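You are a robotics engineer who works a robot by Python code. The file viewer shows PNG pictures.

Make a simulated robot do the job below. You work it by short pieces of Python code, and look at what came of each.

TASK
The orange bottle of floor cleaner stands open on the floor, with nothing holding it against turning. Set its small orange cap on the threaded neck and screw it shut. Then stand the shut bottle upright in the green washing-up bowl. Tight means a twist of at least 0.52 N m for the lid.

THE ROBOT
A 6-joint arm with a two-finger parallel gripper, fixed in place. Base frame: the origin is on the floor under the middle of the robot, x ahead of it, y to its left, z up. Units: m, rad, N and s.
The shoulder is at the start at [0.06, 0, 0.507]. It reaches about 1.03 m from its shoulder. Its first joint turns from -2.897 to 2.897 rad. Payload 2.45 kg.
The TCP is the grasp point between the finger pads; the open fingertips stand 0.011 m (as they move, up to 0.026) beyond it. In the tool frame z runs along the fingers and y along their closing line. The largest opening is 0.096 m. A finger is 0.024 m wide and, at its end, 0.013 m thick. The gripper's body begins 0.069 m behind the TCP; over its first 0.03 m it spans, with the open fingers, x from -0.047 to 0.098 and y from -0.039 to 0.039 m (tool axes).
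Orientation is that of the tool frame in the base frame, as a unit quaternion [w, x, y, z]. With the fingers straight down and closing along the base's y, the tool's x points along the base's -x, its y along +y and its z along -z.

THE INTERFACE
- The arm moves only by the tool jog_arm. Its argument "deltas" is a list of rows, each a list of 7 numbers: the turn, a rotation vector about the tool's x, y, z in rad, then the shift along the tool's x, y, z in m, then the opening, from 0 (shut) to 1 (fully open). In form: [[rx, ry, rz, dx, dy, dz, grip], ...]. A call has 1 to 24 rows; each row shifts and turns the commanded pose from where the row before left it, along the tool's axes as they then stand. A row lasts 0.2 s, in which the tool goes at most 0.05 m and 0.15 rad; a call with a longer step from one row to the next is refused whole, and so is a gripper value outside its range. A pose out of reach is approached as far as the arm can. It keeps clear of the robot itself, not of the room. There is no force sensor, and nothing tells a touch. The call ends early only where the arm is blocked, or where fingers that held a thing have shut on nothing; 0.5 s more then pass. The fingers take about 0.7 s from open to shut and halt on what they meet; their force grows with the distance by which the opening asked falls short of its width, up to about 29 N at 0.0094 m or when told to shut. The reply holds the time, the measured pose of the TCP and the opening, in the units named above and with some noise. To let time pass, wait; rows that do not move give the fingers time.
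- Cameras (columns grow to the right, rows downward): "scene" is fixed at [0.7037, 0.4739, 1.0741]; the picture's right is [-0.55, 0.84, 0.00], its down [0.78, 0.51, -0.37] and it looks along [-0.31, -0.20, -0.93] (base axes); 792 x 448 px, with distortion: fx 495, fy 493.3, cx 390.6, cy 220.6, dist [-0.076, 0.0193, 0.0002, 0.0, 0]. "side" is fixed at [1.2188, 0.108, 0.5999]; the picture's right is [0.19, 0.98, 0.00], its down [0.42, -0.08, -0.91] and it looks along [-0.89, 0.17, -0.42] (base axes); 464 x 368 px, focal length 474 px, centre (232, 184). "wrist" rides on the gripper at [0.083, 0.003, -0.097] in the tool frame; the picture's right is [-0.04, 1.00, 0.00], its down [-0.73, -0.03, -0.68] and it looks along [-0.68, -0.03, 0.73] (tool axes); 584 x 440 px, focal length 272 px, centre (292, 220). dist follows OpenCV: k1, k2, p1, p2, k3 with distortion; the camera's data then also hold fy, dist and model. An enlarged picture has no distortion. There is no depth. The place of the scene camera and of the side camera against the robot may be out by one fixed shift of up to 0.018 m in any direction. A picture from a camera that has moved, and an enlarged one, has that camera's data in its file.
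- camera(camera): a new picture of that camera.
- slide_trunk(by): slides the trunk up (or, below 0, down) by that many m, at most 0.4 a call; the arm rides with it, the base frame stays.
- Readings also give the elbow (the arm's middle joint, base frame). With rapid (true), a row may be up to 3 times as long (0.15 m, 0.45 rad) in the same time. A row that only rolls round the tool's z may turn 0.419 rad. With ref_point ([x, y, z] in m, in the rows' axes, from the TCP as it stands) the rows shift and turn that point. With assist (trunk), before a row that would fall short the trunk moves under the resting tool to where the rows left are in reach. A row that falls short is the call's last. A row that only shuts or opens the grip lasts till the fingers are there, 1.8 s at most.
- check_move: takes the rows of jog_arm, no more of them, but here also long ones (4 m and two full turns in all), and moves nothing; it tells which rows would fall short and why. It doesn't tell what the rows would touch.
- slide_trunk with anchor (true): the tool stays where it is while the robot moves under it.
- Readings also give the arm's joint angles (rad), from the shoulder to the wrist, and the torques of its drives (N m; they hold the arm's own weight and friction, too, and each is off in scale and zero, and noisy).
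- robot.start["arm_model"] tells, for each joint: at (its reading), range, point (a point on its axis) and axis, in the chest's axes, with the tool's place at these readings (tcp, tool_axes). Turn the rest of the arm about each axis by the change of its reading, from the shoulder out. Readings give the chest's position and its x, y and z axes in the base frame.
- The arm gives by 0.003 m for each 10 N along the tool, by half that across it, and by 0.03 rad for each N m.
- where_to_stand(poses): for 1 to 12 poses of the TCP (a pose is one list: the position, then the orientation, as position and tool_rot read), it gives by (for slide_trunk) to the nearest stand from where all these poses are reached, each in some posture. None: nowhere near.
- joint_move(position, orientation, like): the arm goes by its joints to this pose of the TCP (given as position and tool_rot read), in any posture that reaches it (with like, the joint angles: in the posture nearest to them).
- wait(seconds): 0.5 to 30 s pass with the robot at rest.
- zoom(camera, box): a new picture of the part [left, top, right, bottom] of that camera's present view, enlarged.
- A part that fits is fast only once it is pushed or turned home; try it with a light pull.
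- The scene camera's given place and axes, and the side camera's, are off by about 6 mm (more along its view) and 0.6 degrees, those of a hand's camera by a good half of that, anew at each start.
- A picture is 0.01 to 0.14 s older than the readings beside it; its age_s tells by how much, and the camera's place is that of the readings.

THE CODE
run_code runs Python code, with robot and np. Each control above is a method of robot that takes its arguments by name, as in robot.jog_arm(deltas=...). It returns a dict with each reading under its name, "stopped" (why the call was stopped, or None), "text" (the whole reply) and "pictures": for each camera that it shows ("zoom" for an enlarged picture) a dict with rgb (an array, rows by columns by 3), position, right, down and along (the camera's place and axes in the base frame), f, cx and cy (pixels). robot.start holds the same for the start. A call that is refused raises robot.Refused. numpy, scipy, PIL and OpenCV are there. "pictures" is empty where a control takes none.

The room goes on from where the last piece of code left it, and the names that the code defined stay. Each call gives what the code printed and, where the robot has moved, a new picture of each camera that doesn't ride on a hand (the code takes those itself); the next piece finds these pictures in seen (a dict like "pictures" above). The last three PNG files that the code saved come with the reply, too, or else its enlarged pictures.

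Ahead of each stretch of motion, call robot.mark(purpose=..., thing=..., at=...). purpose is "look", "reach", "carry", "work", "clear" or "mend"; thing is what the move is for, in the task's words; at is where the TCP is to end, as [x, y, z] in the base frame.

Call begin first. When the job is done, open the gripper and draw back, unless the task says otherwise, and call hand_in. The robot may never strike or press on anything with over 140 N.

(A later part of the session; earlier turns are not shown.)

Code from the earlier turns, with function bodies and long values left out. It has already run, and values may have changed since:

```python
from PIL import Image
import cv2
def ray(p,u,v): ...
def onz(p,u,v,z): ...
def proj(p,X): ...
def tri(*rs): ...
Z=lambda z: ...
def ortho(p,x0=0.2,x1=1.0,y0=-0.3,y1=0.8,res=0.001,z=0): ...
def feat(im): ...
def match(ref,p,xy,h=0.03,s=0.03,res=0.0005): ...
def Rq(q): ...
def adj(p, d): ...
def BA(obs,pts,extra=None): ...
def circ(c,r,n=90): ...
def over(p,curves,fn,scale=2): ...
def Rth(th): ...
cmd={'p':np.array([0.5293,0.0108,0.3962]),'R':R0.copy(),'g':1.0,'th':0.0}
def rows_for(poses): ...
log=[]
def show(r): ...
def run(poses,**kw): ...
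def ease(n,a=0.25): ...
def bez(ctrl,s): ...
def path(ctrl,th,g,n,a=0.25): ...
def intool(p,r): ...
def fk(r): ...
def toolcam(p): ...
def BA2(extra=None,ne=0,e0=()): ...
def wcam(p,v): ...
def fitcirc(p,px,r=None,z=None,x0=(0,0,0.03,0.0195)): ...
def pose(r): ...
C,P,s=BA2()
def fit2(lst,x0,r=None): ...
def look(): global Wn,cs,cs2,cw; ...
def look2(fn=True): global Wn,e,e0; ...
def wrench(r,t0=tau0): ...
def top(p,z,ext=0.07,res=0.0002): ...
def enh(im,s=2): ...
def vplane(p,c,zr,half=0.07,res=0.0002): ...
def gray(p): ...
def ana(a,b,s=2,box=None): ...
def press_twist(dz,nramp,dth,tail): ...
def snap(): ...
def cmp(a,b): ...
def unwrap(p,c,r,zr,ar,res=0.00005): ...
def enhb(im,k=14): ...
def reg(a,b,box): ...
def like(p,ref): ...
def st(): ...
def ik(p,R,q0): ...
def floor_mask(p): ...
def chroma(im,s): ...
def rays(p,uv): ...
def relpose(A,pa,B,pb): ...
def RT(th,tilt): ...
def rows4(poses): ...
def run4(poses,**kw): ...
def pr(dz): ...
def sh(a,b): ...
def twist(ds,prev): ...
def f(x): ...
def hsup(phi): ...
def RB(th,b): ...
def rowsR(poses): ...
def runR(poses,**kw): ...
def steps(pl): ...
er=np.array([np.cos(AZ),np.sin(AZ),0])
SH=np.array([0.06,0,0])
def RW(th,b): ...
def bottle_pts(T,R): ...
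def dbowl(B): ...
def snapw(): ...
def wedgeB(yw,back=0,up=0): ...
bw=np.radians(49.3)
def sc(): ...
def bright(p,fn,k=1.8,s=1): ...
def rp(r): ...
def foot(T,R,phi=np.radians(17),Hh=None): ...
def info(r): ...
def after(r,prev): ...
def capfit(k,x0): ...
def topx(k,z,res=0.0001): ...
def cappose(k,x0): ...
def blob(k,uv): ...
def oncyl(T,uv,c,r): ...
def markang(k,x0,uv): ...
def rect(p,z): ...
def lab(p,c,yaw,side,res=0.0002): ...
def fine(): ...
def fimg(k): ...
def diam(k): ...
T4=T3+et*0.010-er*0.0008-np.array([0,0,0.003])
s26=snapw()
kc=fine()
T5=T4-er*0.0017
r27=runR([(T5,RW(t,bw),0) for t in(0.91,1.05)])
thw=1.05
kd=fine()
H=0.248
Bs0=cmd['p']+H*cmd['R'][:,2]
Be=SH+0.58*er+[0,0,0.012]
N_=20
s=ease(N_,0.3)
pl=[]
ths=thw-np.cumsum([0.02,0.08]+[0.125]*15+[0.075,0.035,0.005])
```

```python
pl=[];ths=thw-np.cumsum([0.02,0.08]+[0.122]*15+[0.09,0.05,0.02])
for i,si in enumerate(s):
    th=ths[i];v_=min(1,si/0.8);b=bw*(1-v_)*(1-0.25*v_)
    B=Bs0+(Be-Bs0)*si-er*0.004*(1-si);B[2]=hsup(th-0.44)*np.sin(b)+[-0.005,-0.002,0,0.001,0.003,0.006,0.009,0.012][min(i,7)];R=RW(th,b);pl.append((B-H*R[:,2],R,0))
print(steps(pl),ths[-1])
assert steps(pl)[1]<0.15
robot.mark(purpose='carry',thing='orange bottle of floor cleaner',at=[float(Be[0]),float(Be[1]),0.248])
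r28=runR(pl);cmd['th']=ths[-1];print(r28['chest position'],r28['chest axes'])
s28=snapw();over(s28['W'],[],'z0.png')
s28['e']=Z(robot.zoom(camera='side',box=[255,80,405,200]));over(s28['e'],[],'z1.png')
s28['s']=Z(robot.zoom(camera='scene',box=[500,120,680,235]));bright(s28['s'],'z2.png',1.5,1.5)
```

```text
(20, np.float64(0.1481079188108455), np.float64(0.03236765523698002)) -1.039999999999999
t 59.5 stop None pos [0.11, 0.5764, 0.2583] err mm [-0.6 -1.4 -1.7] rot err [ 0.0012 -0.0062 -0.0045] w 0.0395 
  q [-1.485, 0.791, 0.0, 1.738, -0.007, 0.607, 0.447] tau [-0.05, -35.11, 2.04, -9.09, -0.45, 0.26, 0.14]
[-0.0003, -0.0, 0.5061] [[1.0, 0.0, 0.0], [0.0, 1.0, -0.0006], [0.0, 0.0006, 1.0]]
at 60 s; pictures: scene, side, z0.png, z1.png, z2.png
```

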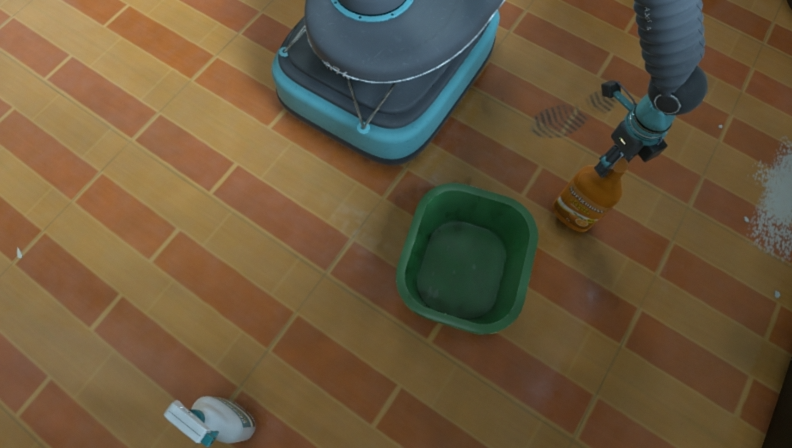

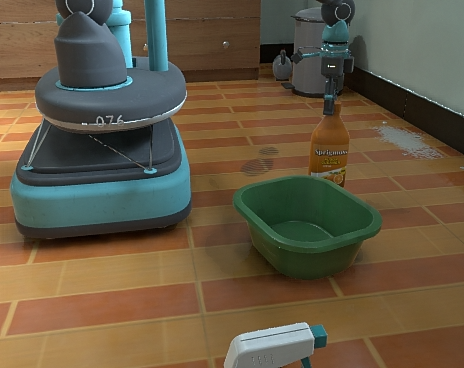

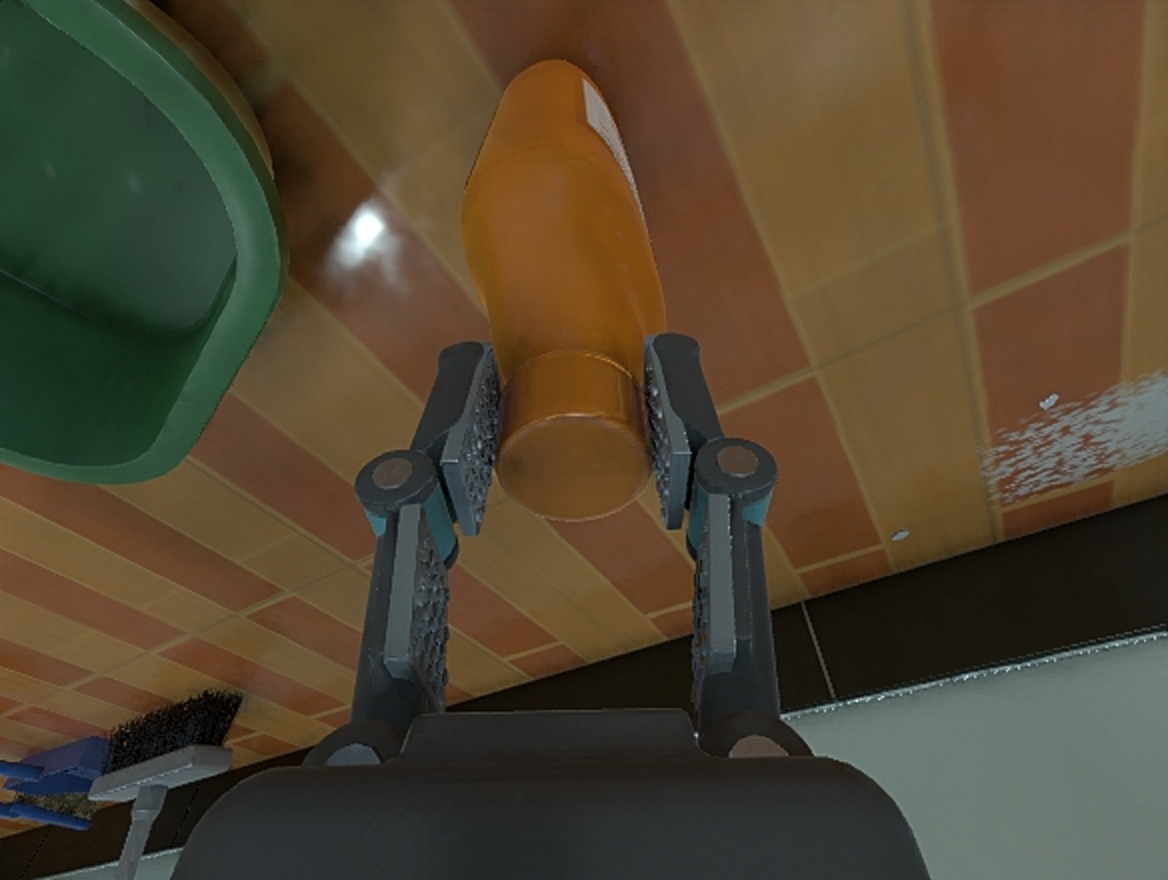

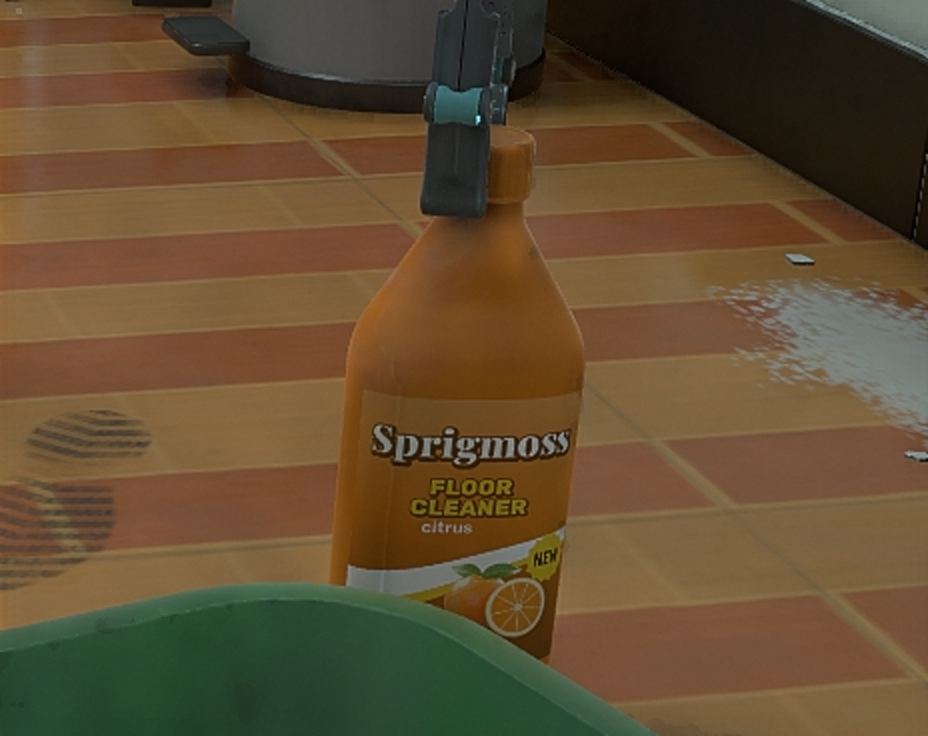

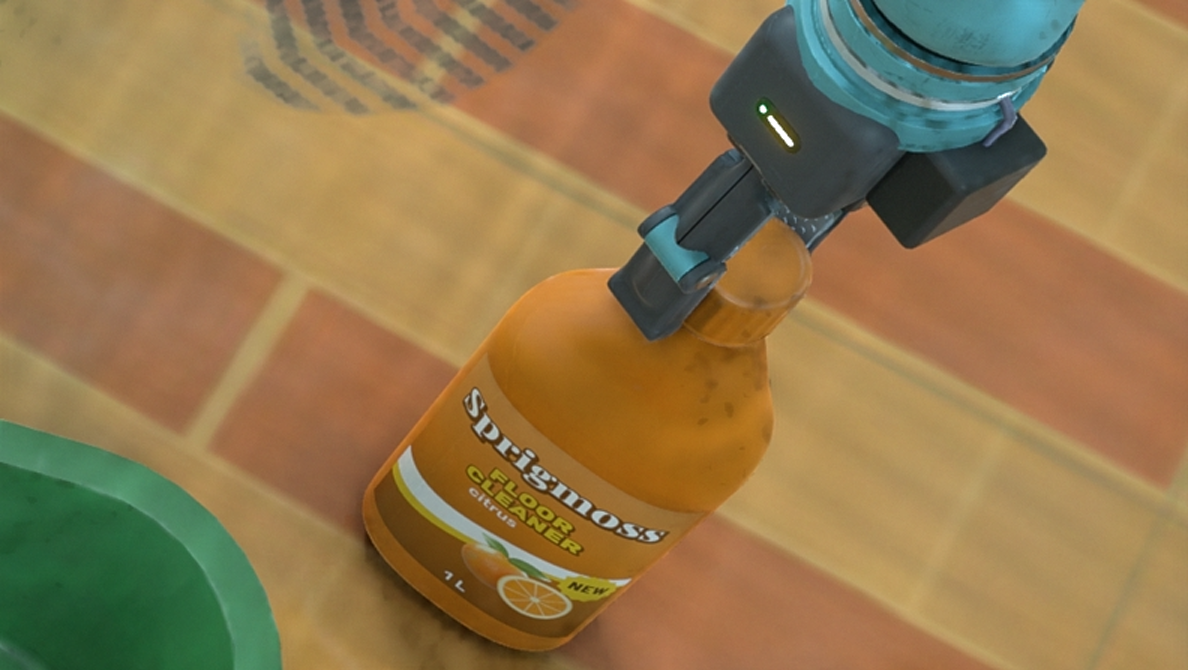

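```python
R=cmd['R'];p0=cmd['p'].copy();p1=p0.copy();p1[2]=0.2485;p2=p1+R@[-0.0077,0.0002,0];p2[2]=0.285
robot.mark(purpose='carry',thing='orange bottle of floor cleaner',at=[float(v) for v in p1])
r29=runR([(p0+(p1-p0)*s_,R,0) for s_ in(0.4,0.8,1)])
robot.mark(purpose='reach',thing='small orange cap',at=[float(p2[0]),float(p2[1]),0.278])
r30=runR([(p1,R,0.52)]+[(p1+(p2-p1)*s_,R,0.52) for s_ in(0.3,0.75,1)]+[(p2,R,0.3125)]);print(fk(r30)[0])
def snapu():
    s=snapw();s['k']=Z(robot.zoom(camera='wrist',box=[230,125,345,212]));s['e']=Z(robot.zoom(camera='side',box=[305,85,365,132]));s['e0']=Z(robot.zoom(camera='side',box=[275,95,390,186]));s['s']=Z(robot.zoom(camera='scene',box=[580,135,660,185]));return s
s30=snapu();over(s30['k'],[],'z0.png');bright(s30['e'],'z1.png',1.6,2);bright(s30['s'],'z2.png',1.6,1.5)
```

```text
t 60.4 stop None pos [0.1118, 0.5752, 0.2497] err mm [ 1.2 -2.6  1.2] rot err [ 0.0012 -0.0062 -0.0045] w 0.0395 
  q [-1.484, 0.806, 0.0, 1.738, -0.007, 0.592, 0.445] tau [-0.59, -31.55, 1.46, -7.99, -0.3, 0.05, 0.15]
t 62.9 stop None pos [0.115, 0.583, 0.2836] err mm [ 0.7 -1.5 -1.4] rot err [-0.0027  0.0007 -0.0045] w 0.0301 
  q [-1.475, 0.759, 0.0, 1.71, 0.003, 0.672, 0.428] tau [-0.53, -32.15, 0.98, -8.02, -0.41, 0.16, 0.17]
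[0.1154 0.5832 0.2834]
at 63 s; pictures: scene, side, z0.png, z1.png, z2.png
```

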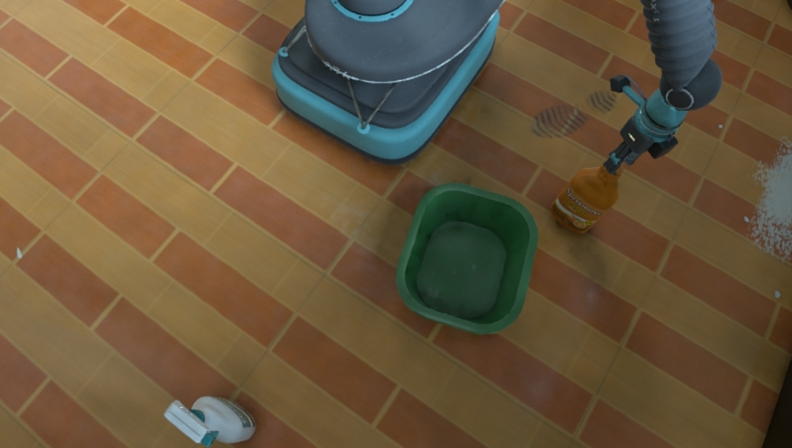

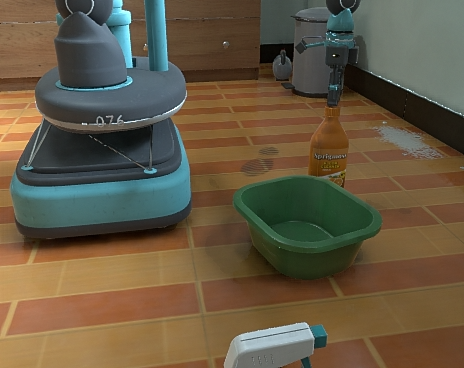

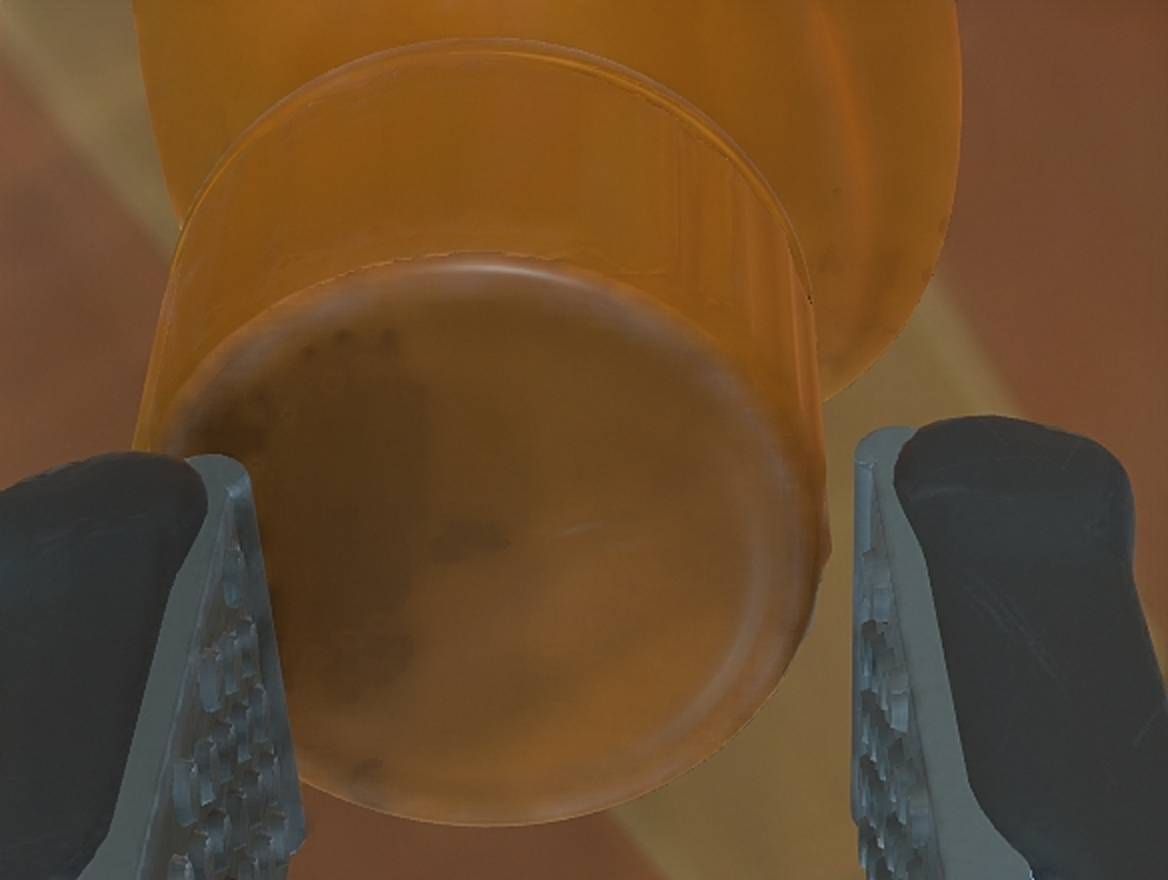

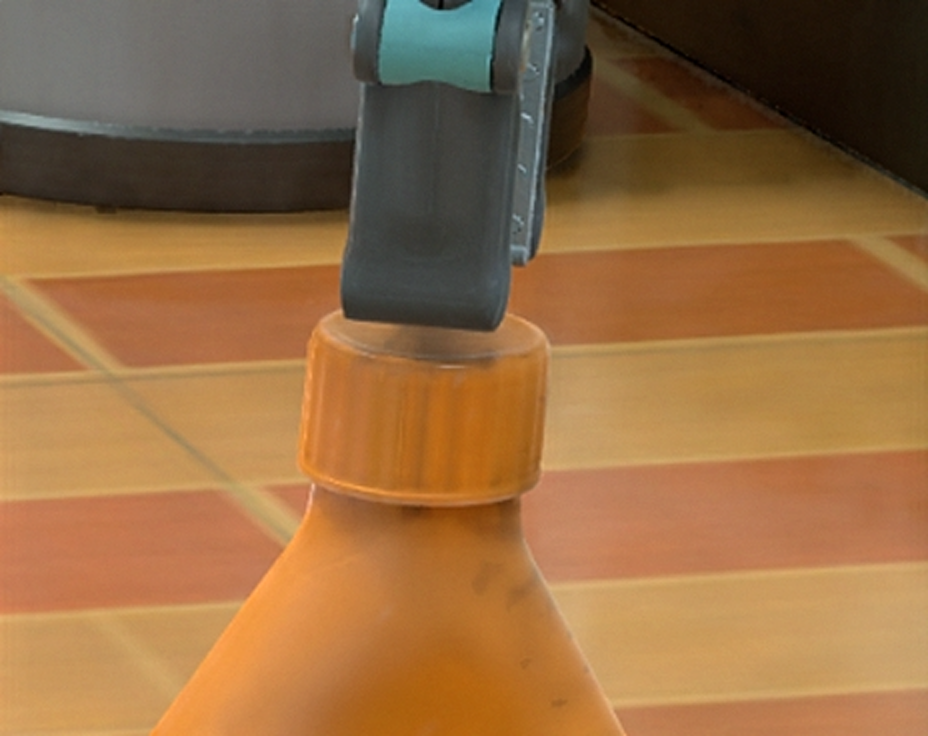

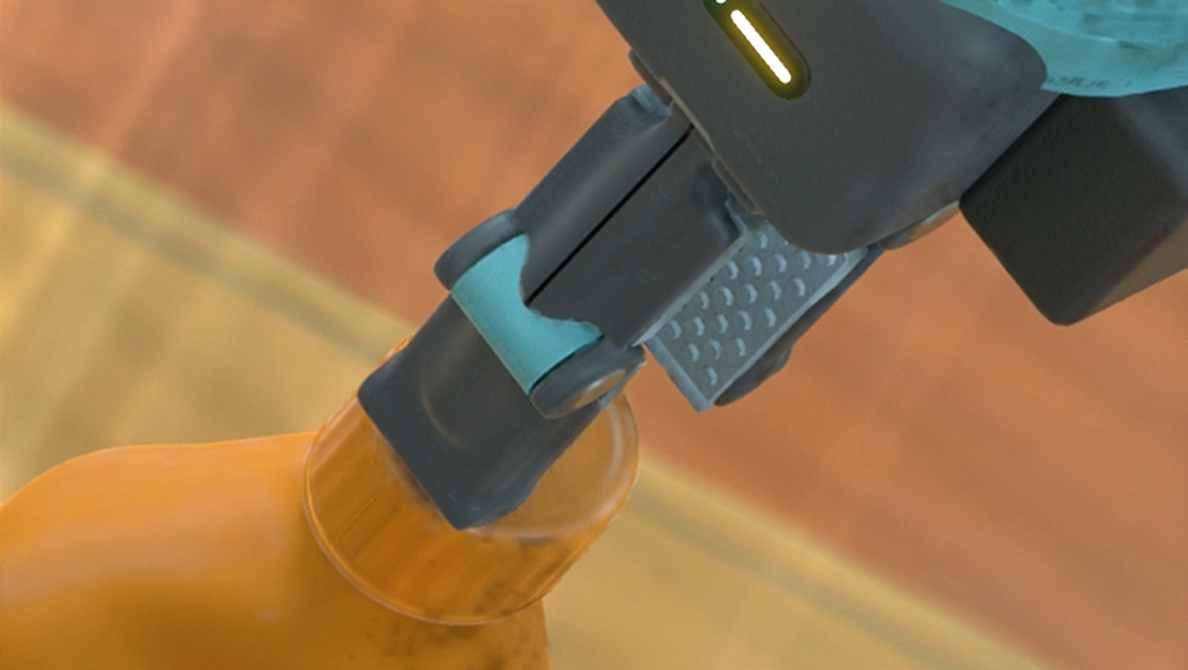

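```python
Tk=adj(toolcam(s30['k']),C['wrist'])
b30=np.array([(485,38),(350,63),(620,66),(250,126),(730,141),(185,228),(800,252)])/2
print(fitcirc(Tk,b30,r=0.0195),fitcirc(Tk,b30,z=0.0540))
t30=np.array([(490,826),(360,805),(640,797),(740,735),(810,625)])/2
print(fitcirc(Tk,t30,z=0.0315))
sb=np.array([(302,470),(340,494),(430,505),(500,500),(538,486)])/2;cb=np.array([(304,480),(320,550),(370,600),(460,624),(530,606)])/1.5
print(fit2([(wcam(s30['k'],pose(r30)),b30),(adj(s30['e'],C['side']),sb),(adj(s30['s'],C['scene']),cb)],[0.12,0.58,0.23,0.02]),pose(r30)[0])
def fineu():
    ks=[Z(robot.zoom(camera='wrist',box=[235,115,345,198])) for i in range(4)]
    k=dict(ks[0]);k['rgb']=np.mean([k['rgb'] for k in ks],0).astype(np.float32);return k
Image.fromarray(cv2.resize(fimg(fineu()),None,fx=2,fy=2)).save('z0.png')
```

```text
(array([ 0.0011, -0.0048,  0.0542,  0.0195]), np.float64(6.123937760395617e-05)) (array([ 0.0013, -0.0048,  0.0385,  0.0195]), np.float64(6.122619849310493e-05))
(array([ 0.0009, -0.0046, -0.0033,  0.0187]), np.float64(6.96512185003155e-05))
(array([0.1188, 0.581 , 0.2274, 0.0195]), np.float64(0.0009815801829868784)) [0.1152 0.5831 0.2835]
at 63 s; pictures: z0.png
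```

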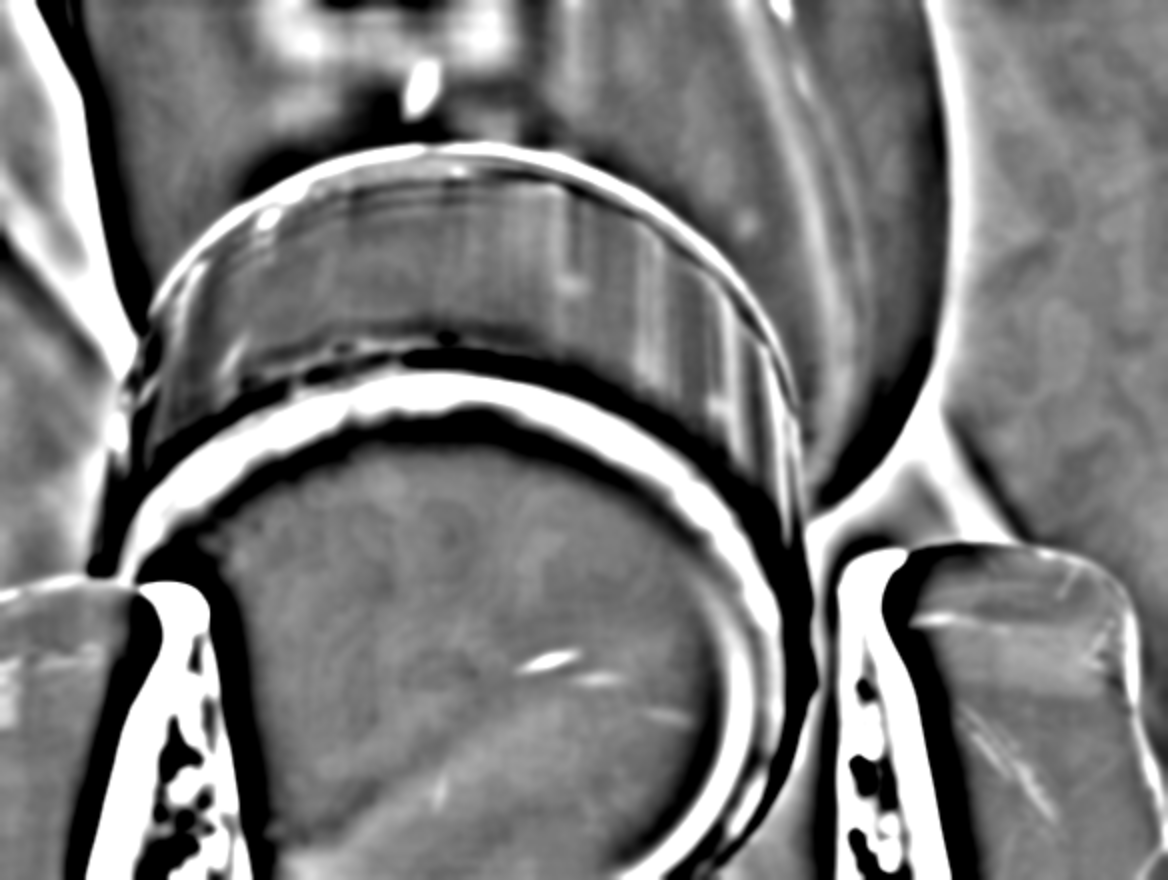

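```python
R=cmd['R'];pc=cmd['p']+R@[0.0008,-0.0049,0.0055];az=np.arctan2(pc[1],pc[0]-0.06);rad=np.array([np.cos(az),np.sin(az),0]);tang=np.array([-rad[1],rad[0],0])
tfree=np.array([-0.4,-32.2,1.5,-8.0,-0.40,0.17,0.17]);gw=0.3125;th=cmd['th'];cmd['tilt']=0
def pr(dz): return pc-np.array([0,0,dz])-rad*0.15*dz
robot.mark(purpose='work',thing='small orange cap',at=[float(v) for v in pc])
r31=run4([(pc+[0,0,0.004],th,gw,0),(pc+[0,0,0.001],th,gw,0)]+[(pr(d),th,gw,0.6*d) for d in(0.003,0.007,0.010)])
def shu(a,b): print('side: cap',reg(a['e'],b['e'],(140,185,285,290)),'label',reg(a['e0'],b['e0'],(150,215,280,310)),' scene: cap',reg(a['s'],b['s'],(120,280,270,440)))
s31=snapu();shu(s30,s31);over(s31['k'],[],'z0.png');bright(s31['e'],'z1.png',1.6,2);bright(s31['s'],'z2.png',1.6,1.5);print(s31['e']['f'],s31['s']['f'])
```

```text
t 64.1 stop None pos [0.1191, 0.5815, 0.2772] err mm [1.2 1.6 7.7] rot err [-0.0025 -0.0055 -0.0028] w 0.0312 
  q [-1.471, 0.77, 0.0, 1.716, -0.003, 0.658, 0.429] tau [-0.17, -19.75, 1.48, -4.04, -0.53, -0.16, 0.2]
  dtau [ 0.23 12.45  3.96 -0.13 -0.33  0.03]
side: cap [0.14 0.36 0.95] label [0.06 0.03 1.  ]  scene: cap [-0.44 -0.93  0.4 ]
3663.6 4260.1
at 64 s; pictures: scene, side, z0.png, z1.png, z2.png
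```

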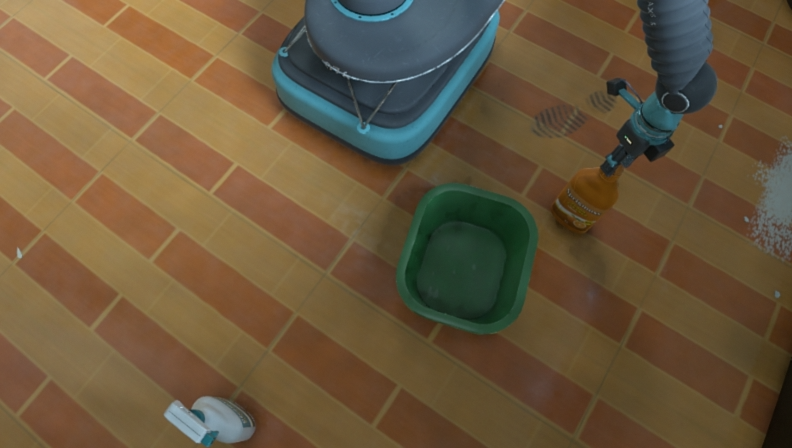

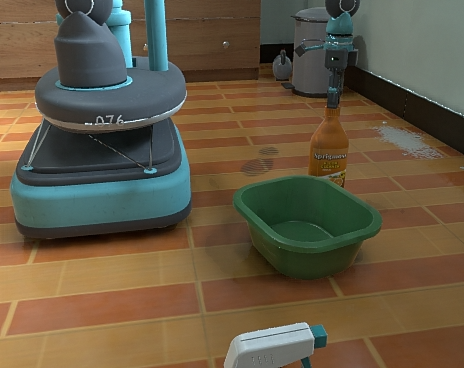

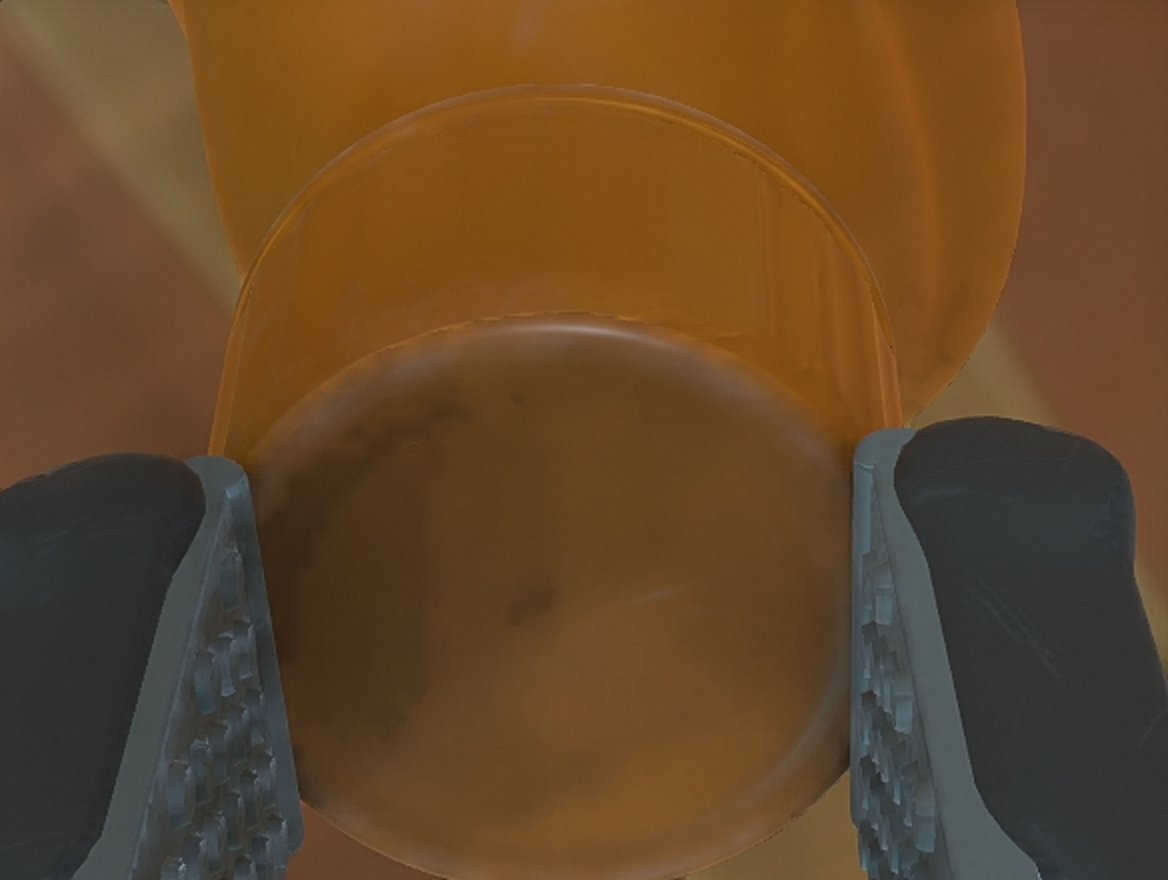

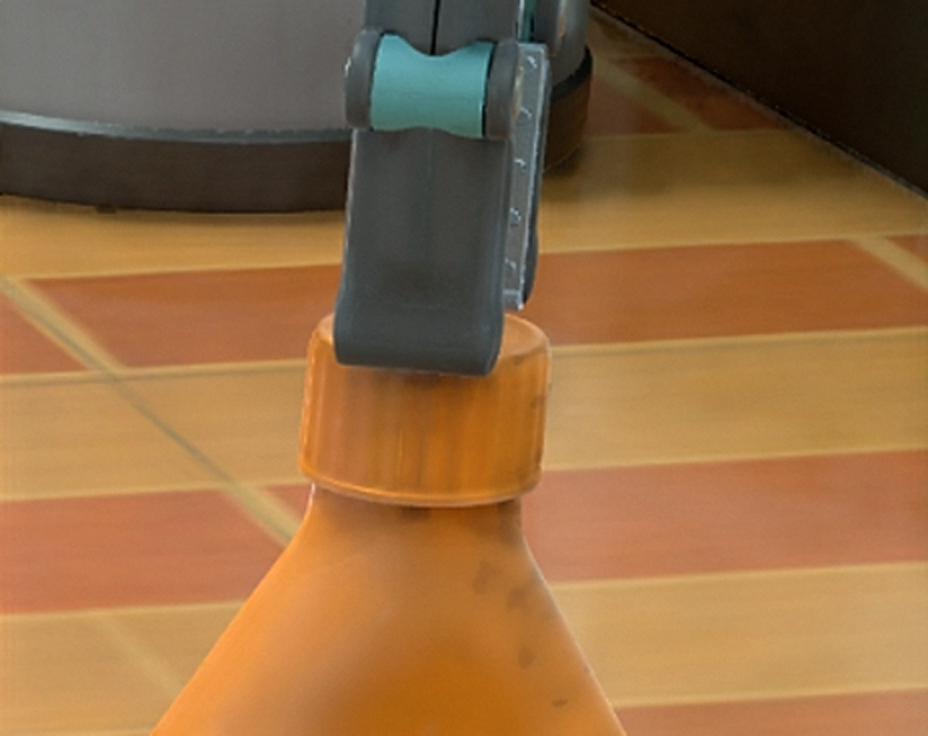

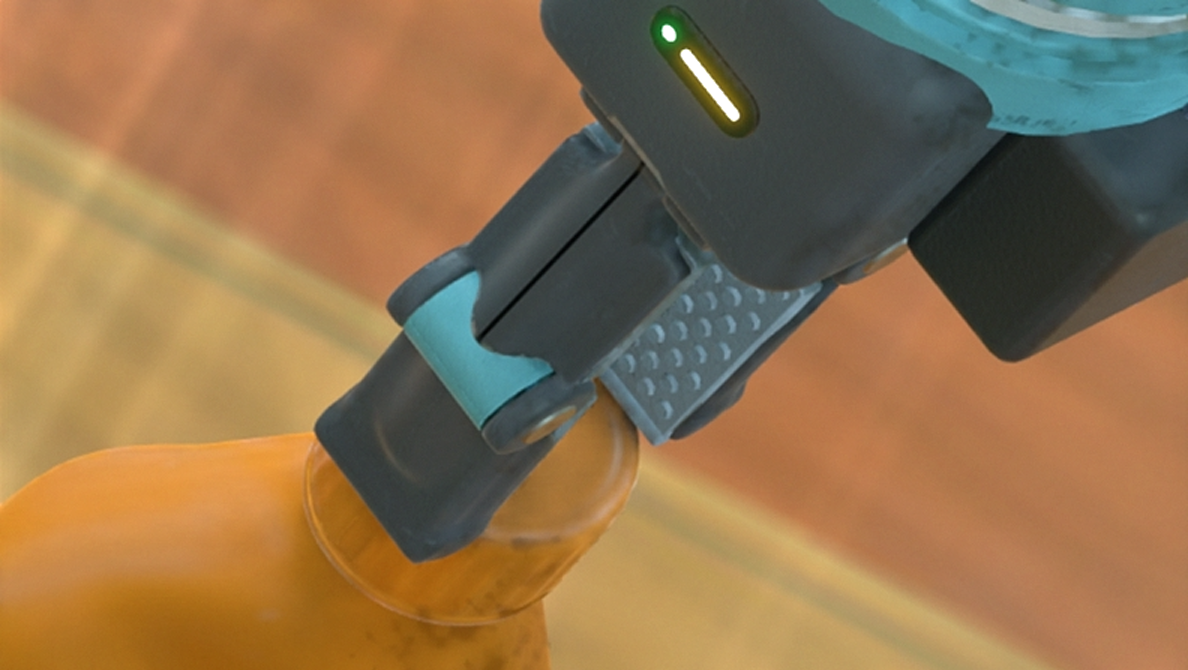

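```python
f31=fineu()
def pr(dz): return pc-np.array([0,0,dz])-rad*0.19*dz
r32=run4([(pr(d),th,gw,0.6*d) for d in(0.014,0.018,0.022)]+[(pr(0.022),th+t,gw,0.6*0.022) for t in(0.04,0.08)])
def aft(prev,fprev):
    s=snapu();shu(prev,s);f=fineu();Image.fromarray(cv2.resize(np.hstack([fimg(fprev),fimg(f)]),None,fx=1.5,fy=1.5)).save('z0.png');bright(s['e'],'z1.png',1.6,1.5);bright(s['s'],'z2.png',1.6,1);return s,f
s32,f32=aft(s31,f31);print(r32['chest position'],r32['chest axes'][2])
```

```text
t 65.5 stop None pos [0.1192, 0.5812, 0.2752] err mm [ 1.5  4.  17.7] rot err [-0.0116 -0.0144 -0.0255] w 0.034 
  q [-1.468, 0.771, 0.0, 1.717, 0.002, 0.649, 0.482] tau [0.56, -2.3, 1.62, 4.38, -0.19, 0.05, 0.65]
  dtau [ 0.96 29.9  12.38  0.21 -0.12  0.48]
side: cap [0.16 0.34 0.93] label [-2.27  0.13  0.94]  scene: cap [-3.85 -0.81  0.84]
[-0.0003, 0.0, 0.5063] [-0.0004, -0.0018, 1.0]
at 65 s; pictures: scene, side, z0.png, z1.png, z2.png
```

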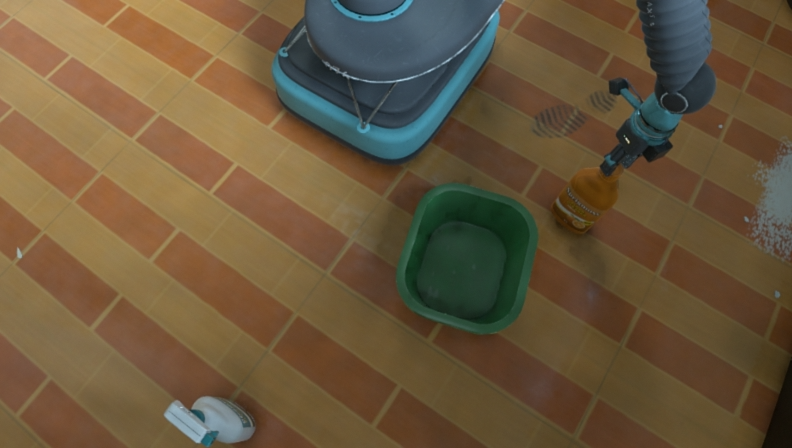

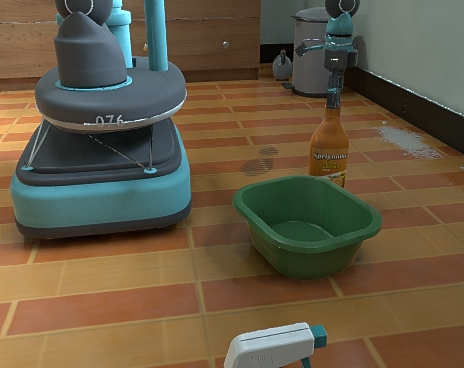

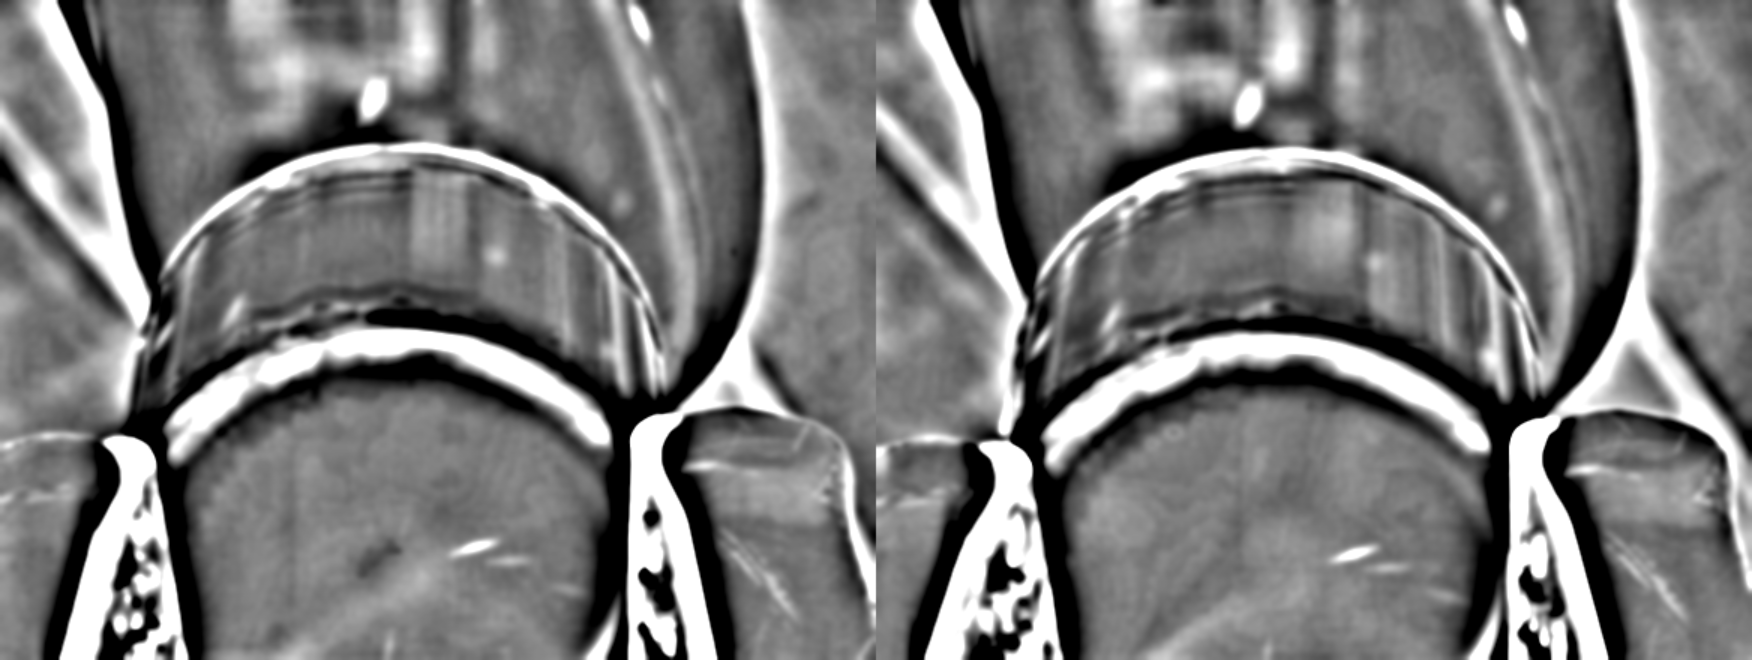

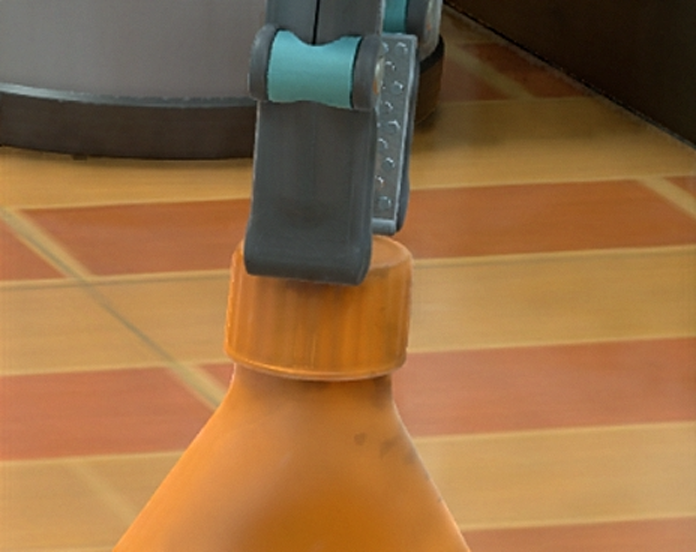

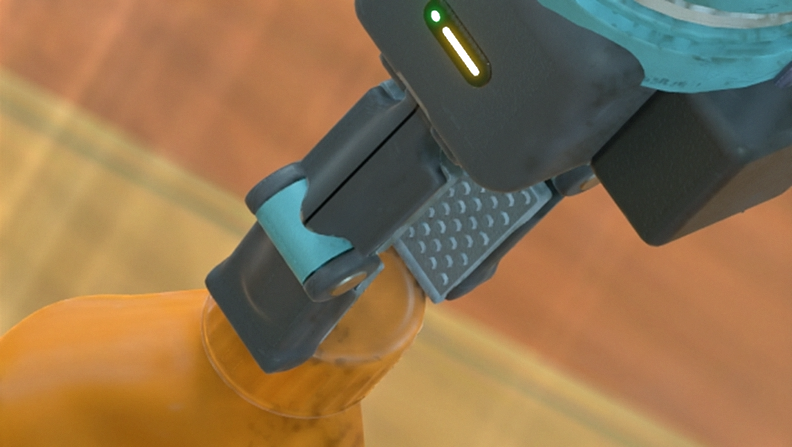

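```python
Image.fromarray(ana(s30['W'],s32['W'],4,[170,140,400,380])).save('z0.png')
Image.fromarray(ana(s31['W'],s32['W'],4,[170,140,400,380])).save('z1.png')
for a in(s31,s32): print('knuckles',reg(s30['W'],a['W'],(190,226,228,256)),reg(s30['W'],a['W'],(338,220,376,250)))
```

```text
knuckles [-1.27  0.18  0.97] [ 1.05 -0.04  0.97]
knuckles [-4.9   0.5   0.95] [4.88 0.13 0.96]
at 65 s; pictures: z0.png, z1.png
```

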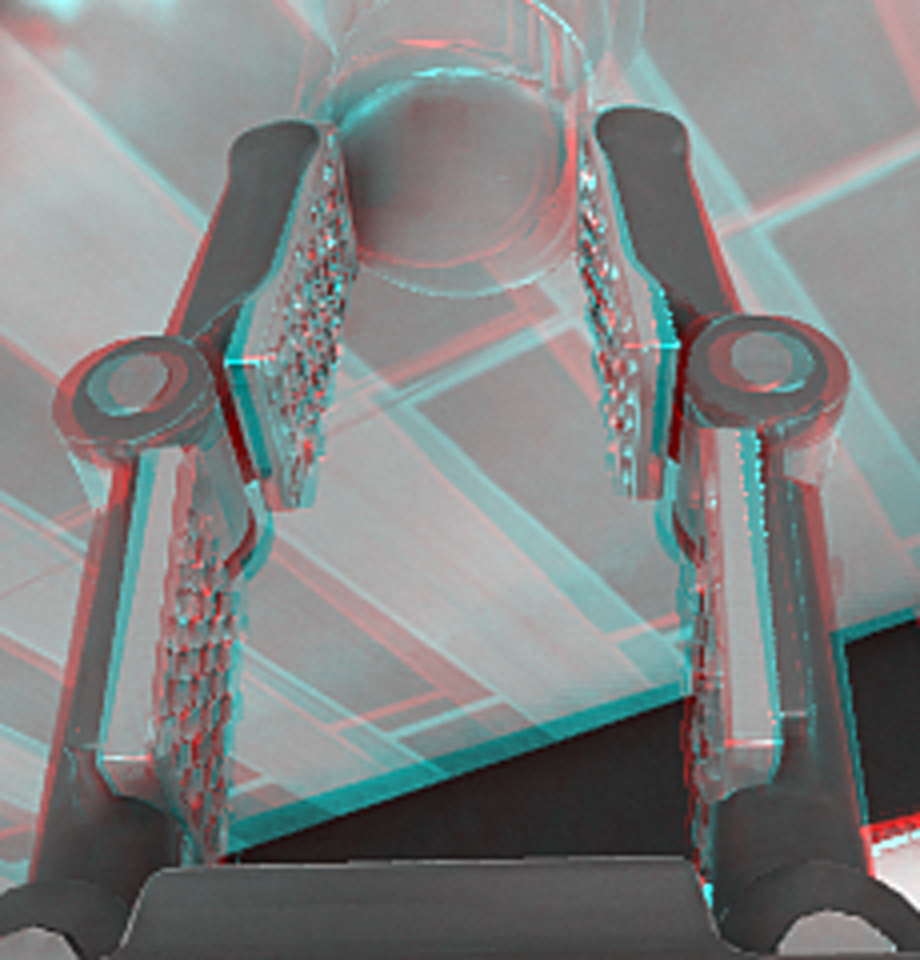

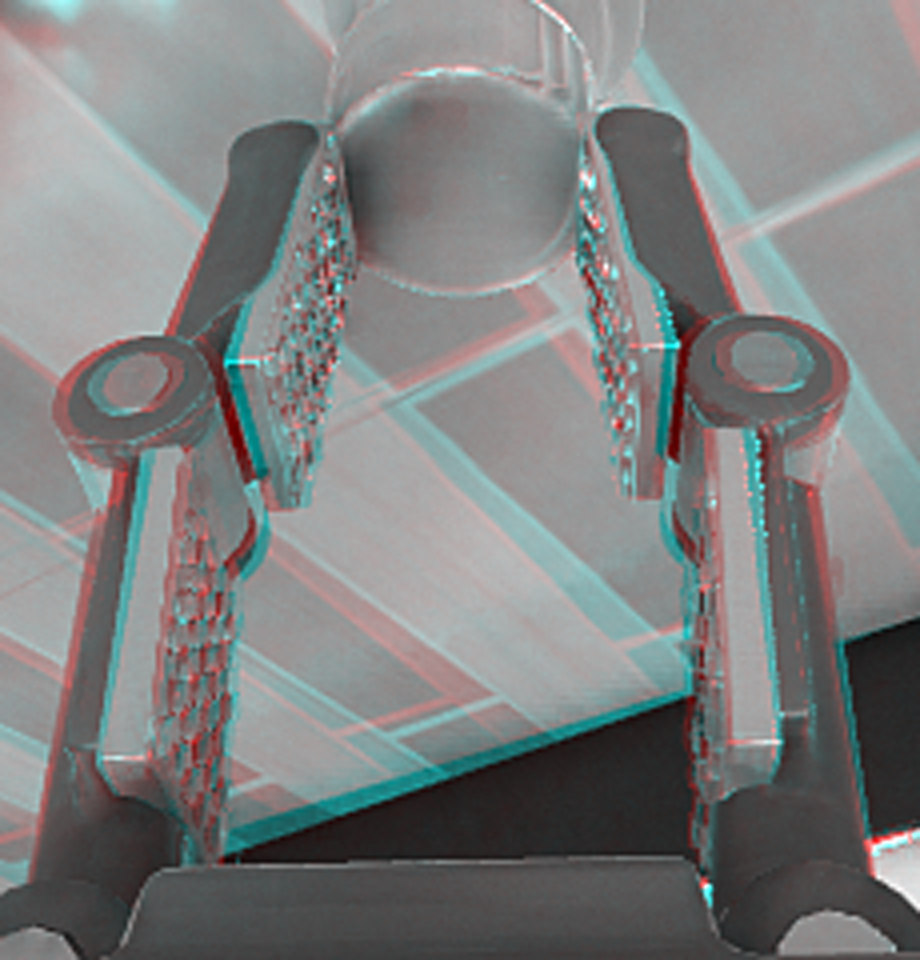

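```python
import inspect
robot.mark(purpose='work',thing='small orange cap',at=[float(v) for v in pr(0.028)])
t0=cmd['th']
pl=[(pr(dz),t0,gw,0.6*dz) for dz in (0.024,0.026,0.028)]
pl+=[(pr(0.028),t0+d,gw,0.6*0.028) for d in (0.03,0.07,0.11,0.14)]
r33=run4(pl)
s33,f33=aft(s32,f32)
```

```text
t 67.2 stop None pos [0.1187, 0.5815, 0.2748] err mm [ 1.1  5.4 23.3] rot err [-0.0048 -0.0156 -0.0249] w 0.035 
  q [-1.471, 0.775, 0.0, 1.712, -0.007, 0.658, 0.632] tau [0.48, 3.95, 1.56, 5.29, 0.13, -0.9, 0.71]
  dtau [ 0.88 36.15 13.29  0.53 -1.07  0.54]
side: cap [-0.87 -0.02  0.85] label [-7.11 -0.64  0.75]  scene: cap [-0.26 -6.03  0.61]
at 67 s; pictures: scene, side, z0.png, z1.png, z2.png
```

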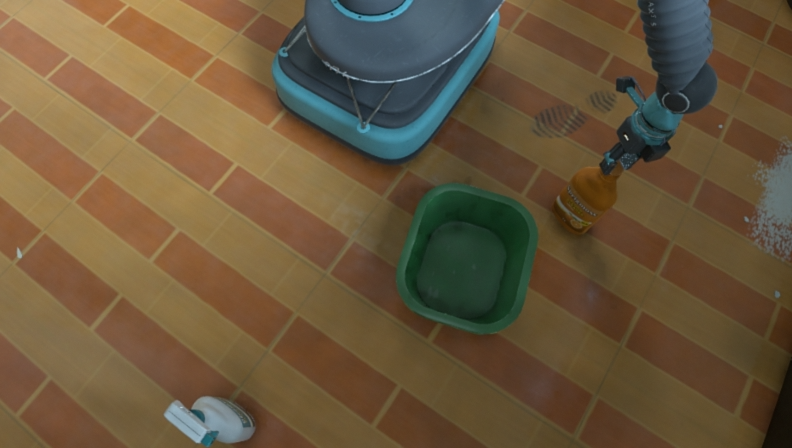

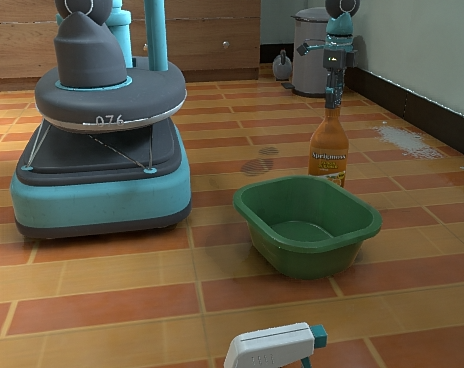

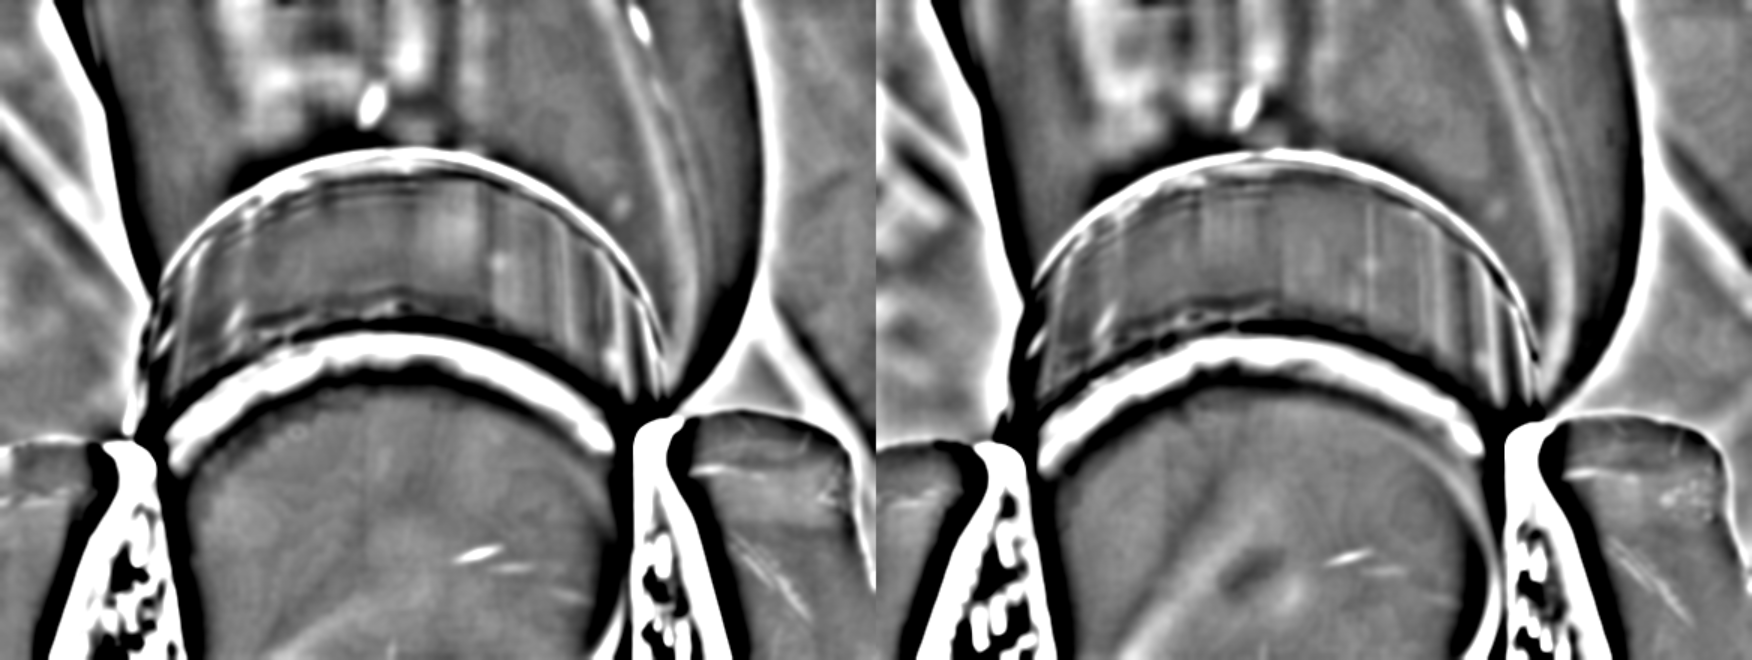

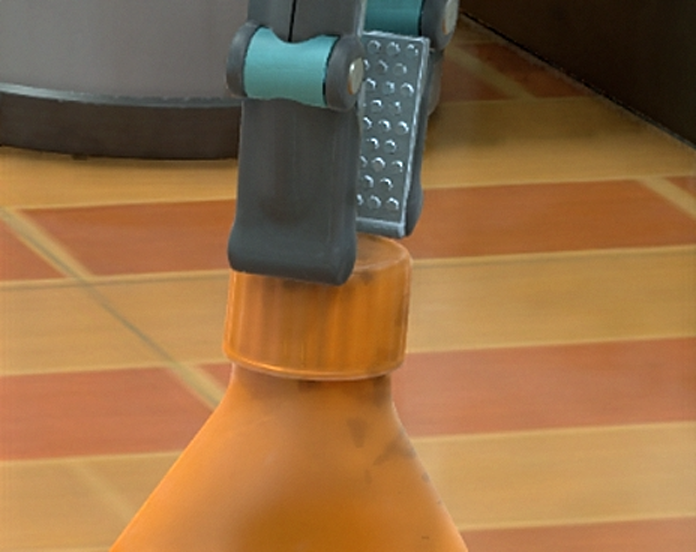

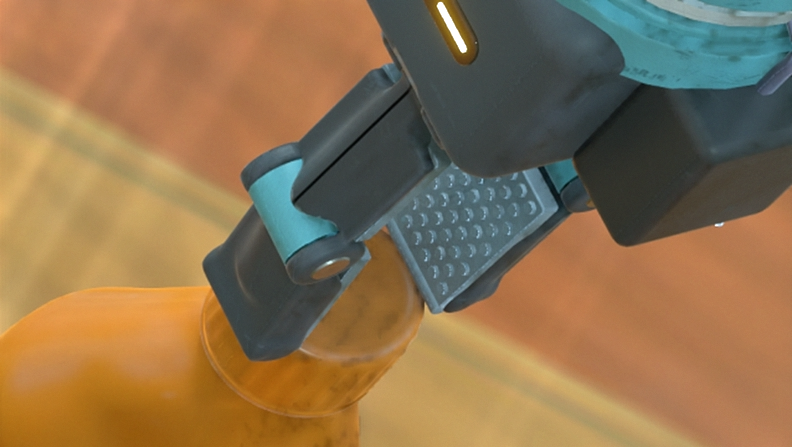

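```python
rs=[robot.camera(camera='wrist') for i in range(8)]
print([k for k in rs[0].keys()])
try:
    T=np.array([r['joint torques'] for r in rs]);print(T.mean(0)-tfree,T.std(0))
    print([r['grip_width'] for r in rs])
except Exception as e: print(e)
for c,r in log[-8:]:
    print(np.round(c['p'],4),round(float(c['th']),3),c['g'],r['grip_width'],np.round(r['joint torques'],2),np.round(r['position'],4))
a=np.clip(f32['rgb']*1.6,0,255).astype(np.uint8);b=np.clip(f33['rgb']*1.6,0,255).astype(np.uint8)
Image.fromarray(cv2.resize(np.hstack([a,b]),None,fx=1.5,fy=1.5)).save('z0.png')
```

```text
['stopped', 'text', 'taken', 'pictures']
'joint torques'
[0.1515 0.9313 0.182 ] -0.68 0 0.0395 [  1.05 -35.71   1.77  -9.05  -0.46  -1.49   0.52] [0.1492 0.9315 0.19  ]
[0.1514 0.9296 0.182 ] -0.68 0 0.0395 [ -1.64 -39.54   1.83 -11.04   0.21  -1.46   0.66] [0.1535 0.9273 0.1867]
[0.1106 0.5778 0.26  ] -0.68 0 0.0395 [ -0.05 -35.11   2.04  -9.09  -0.45   0.26   0.14] [0.11   0.5764 0.2583]
[0.1106 0.5778 0.2485] -1.04 0 0.0395 [ -0.59 -31.55   1.46  -7.99  -0.3    0.05   0.15] [0.1118 0.5752 0.2497]
[0.1143 0.5845 0.285 ] -1.04 0.3125 0.0301 [ -0.53 -32.15   0.98  -8.02  -0.41   0.16   0.17] [0.115  0.583  0.2836]
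[0.1179 0.5799 0.2695] -1.04 0.3125 0.0312 [ -0.17 -19.75   1.48  -4.04  -0.53  -0.16   0.2 ] [0.1191 0.5815 0.2772]
[0.1177 0.5772 0.2575] -0.96 0.3125 0.034 [ 0.56 -2.3   1.62  4.38 -0.19  0.05  0.65] [0.1192 0.5812 0.2752]
[0.1176 0.5761 0.2515] -0.82 0.3125 0.035 [ 0.48  3.95  1.56  5.29  0.13 -0.9   0.71] [0.1187 0.5815 0.2748]
at 67 s; pictures: z0.png
```

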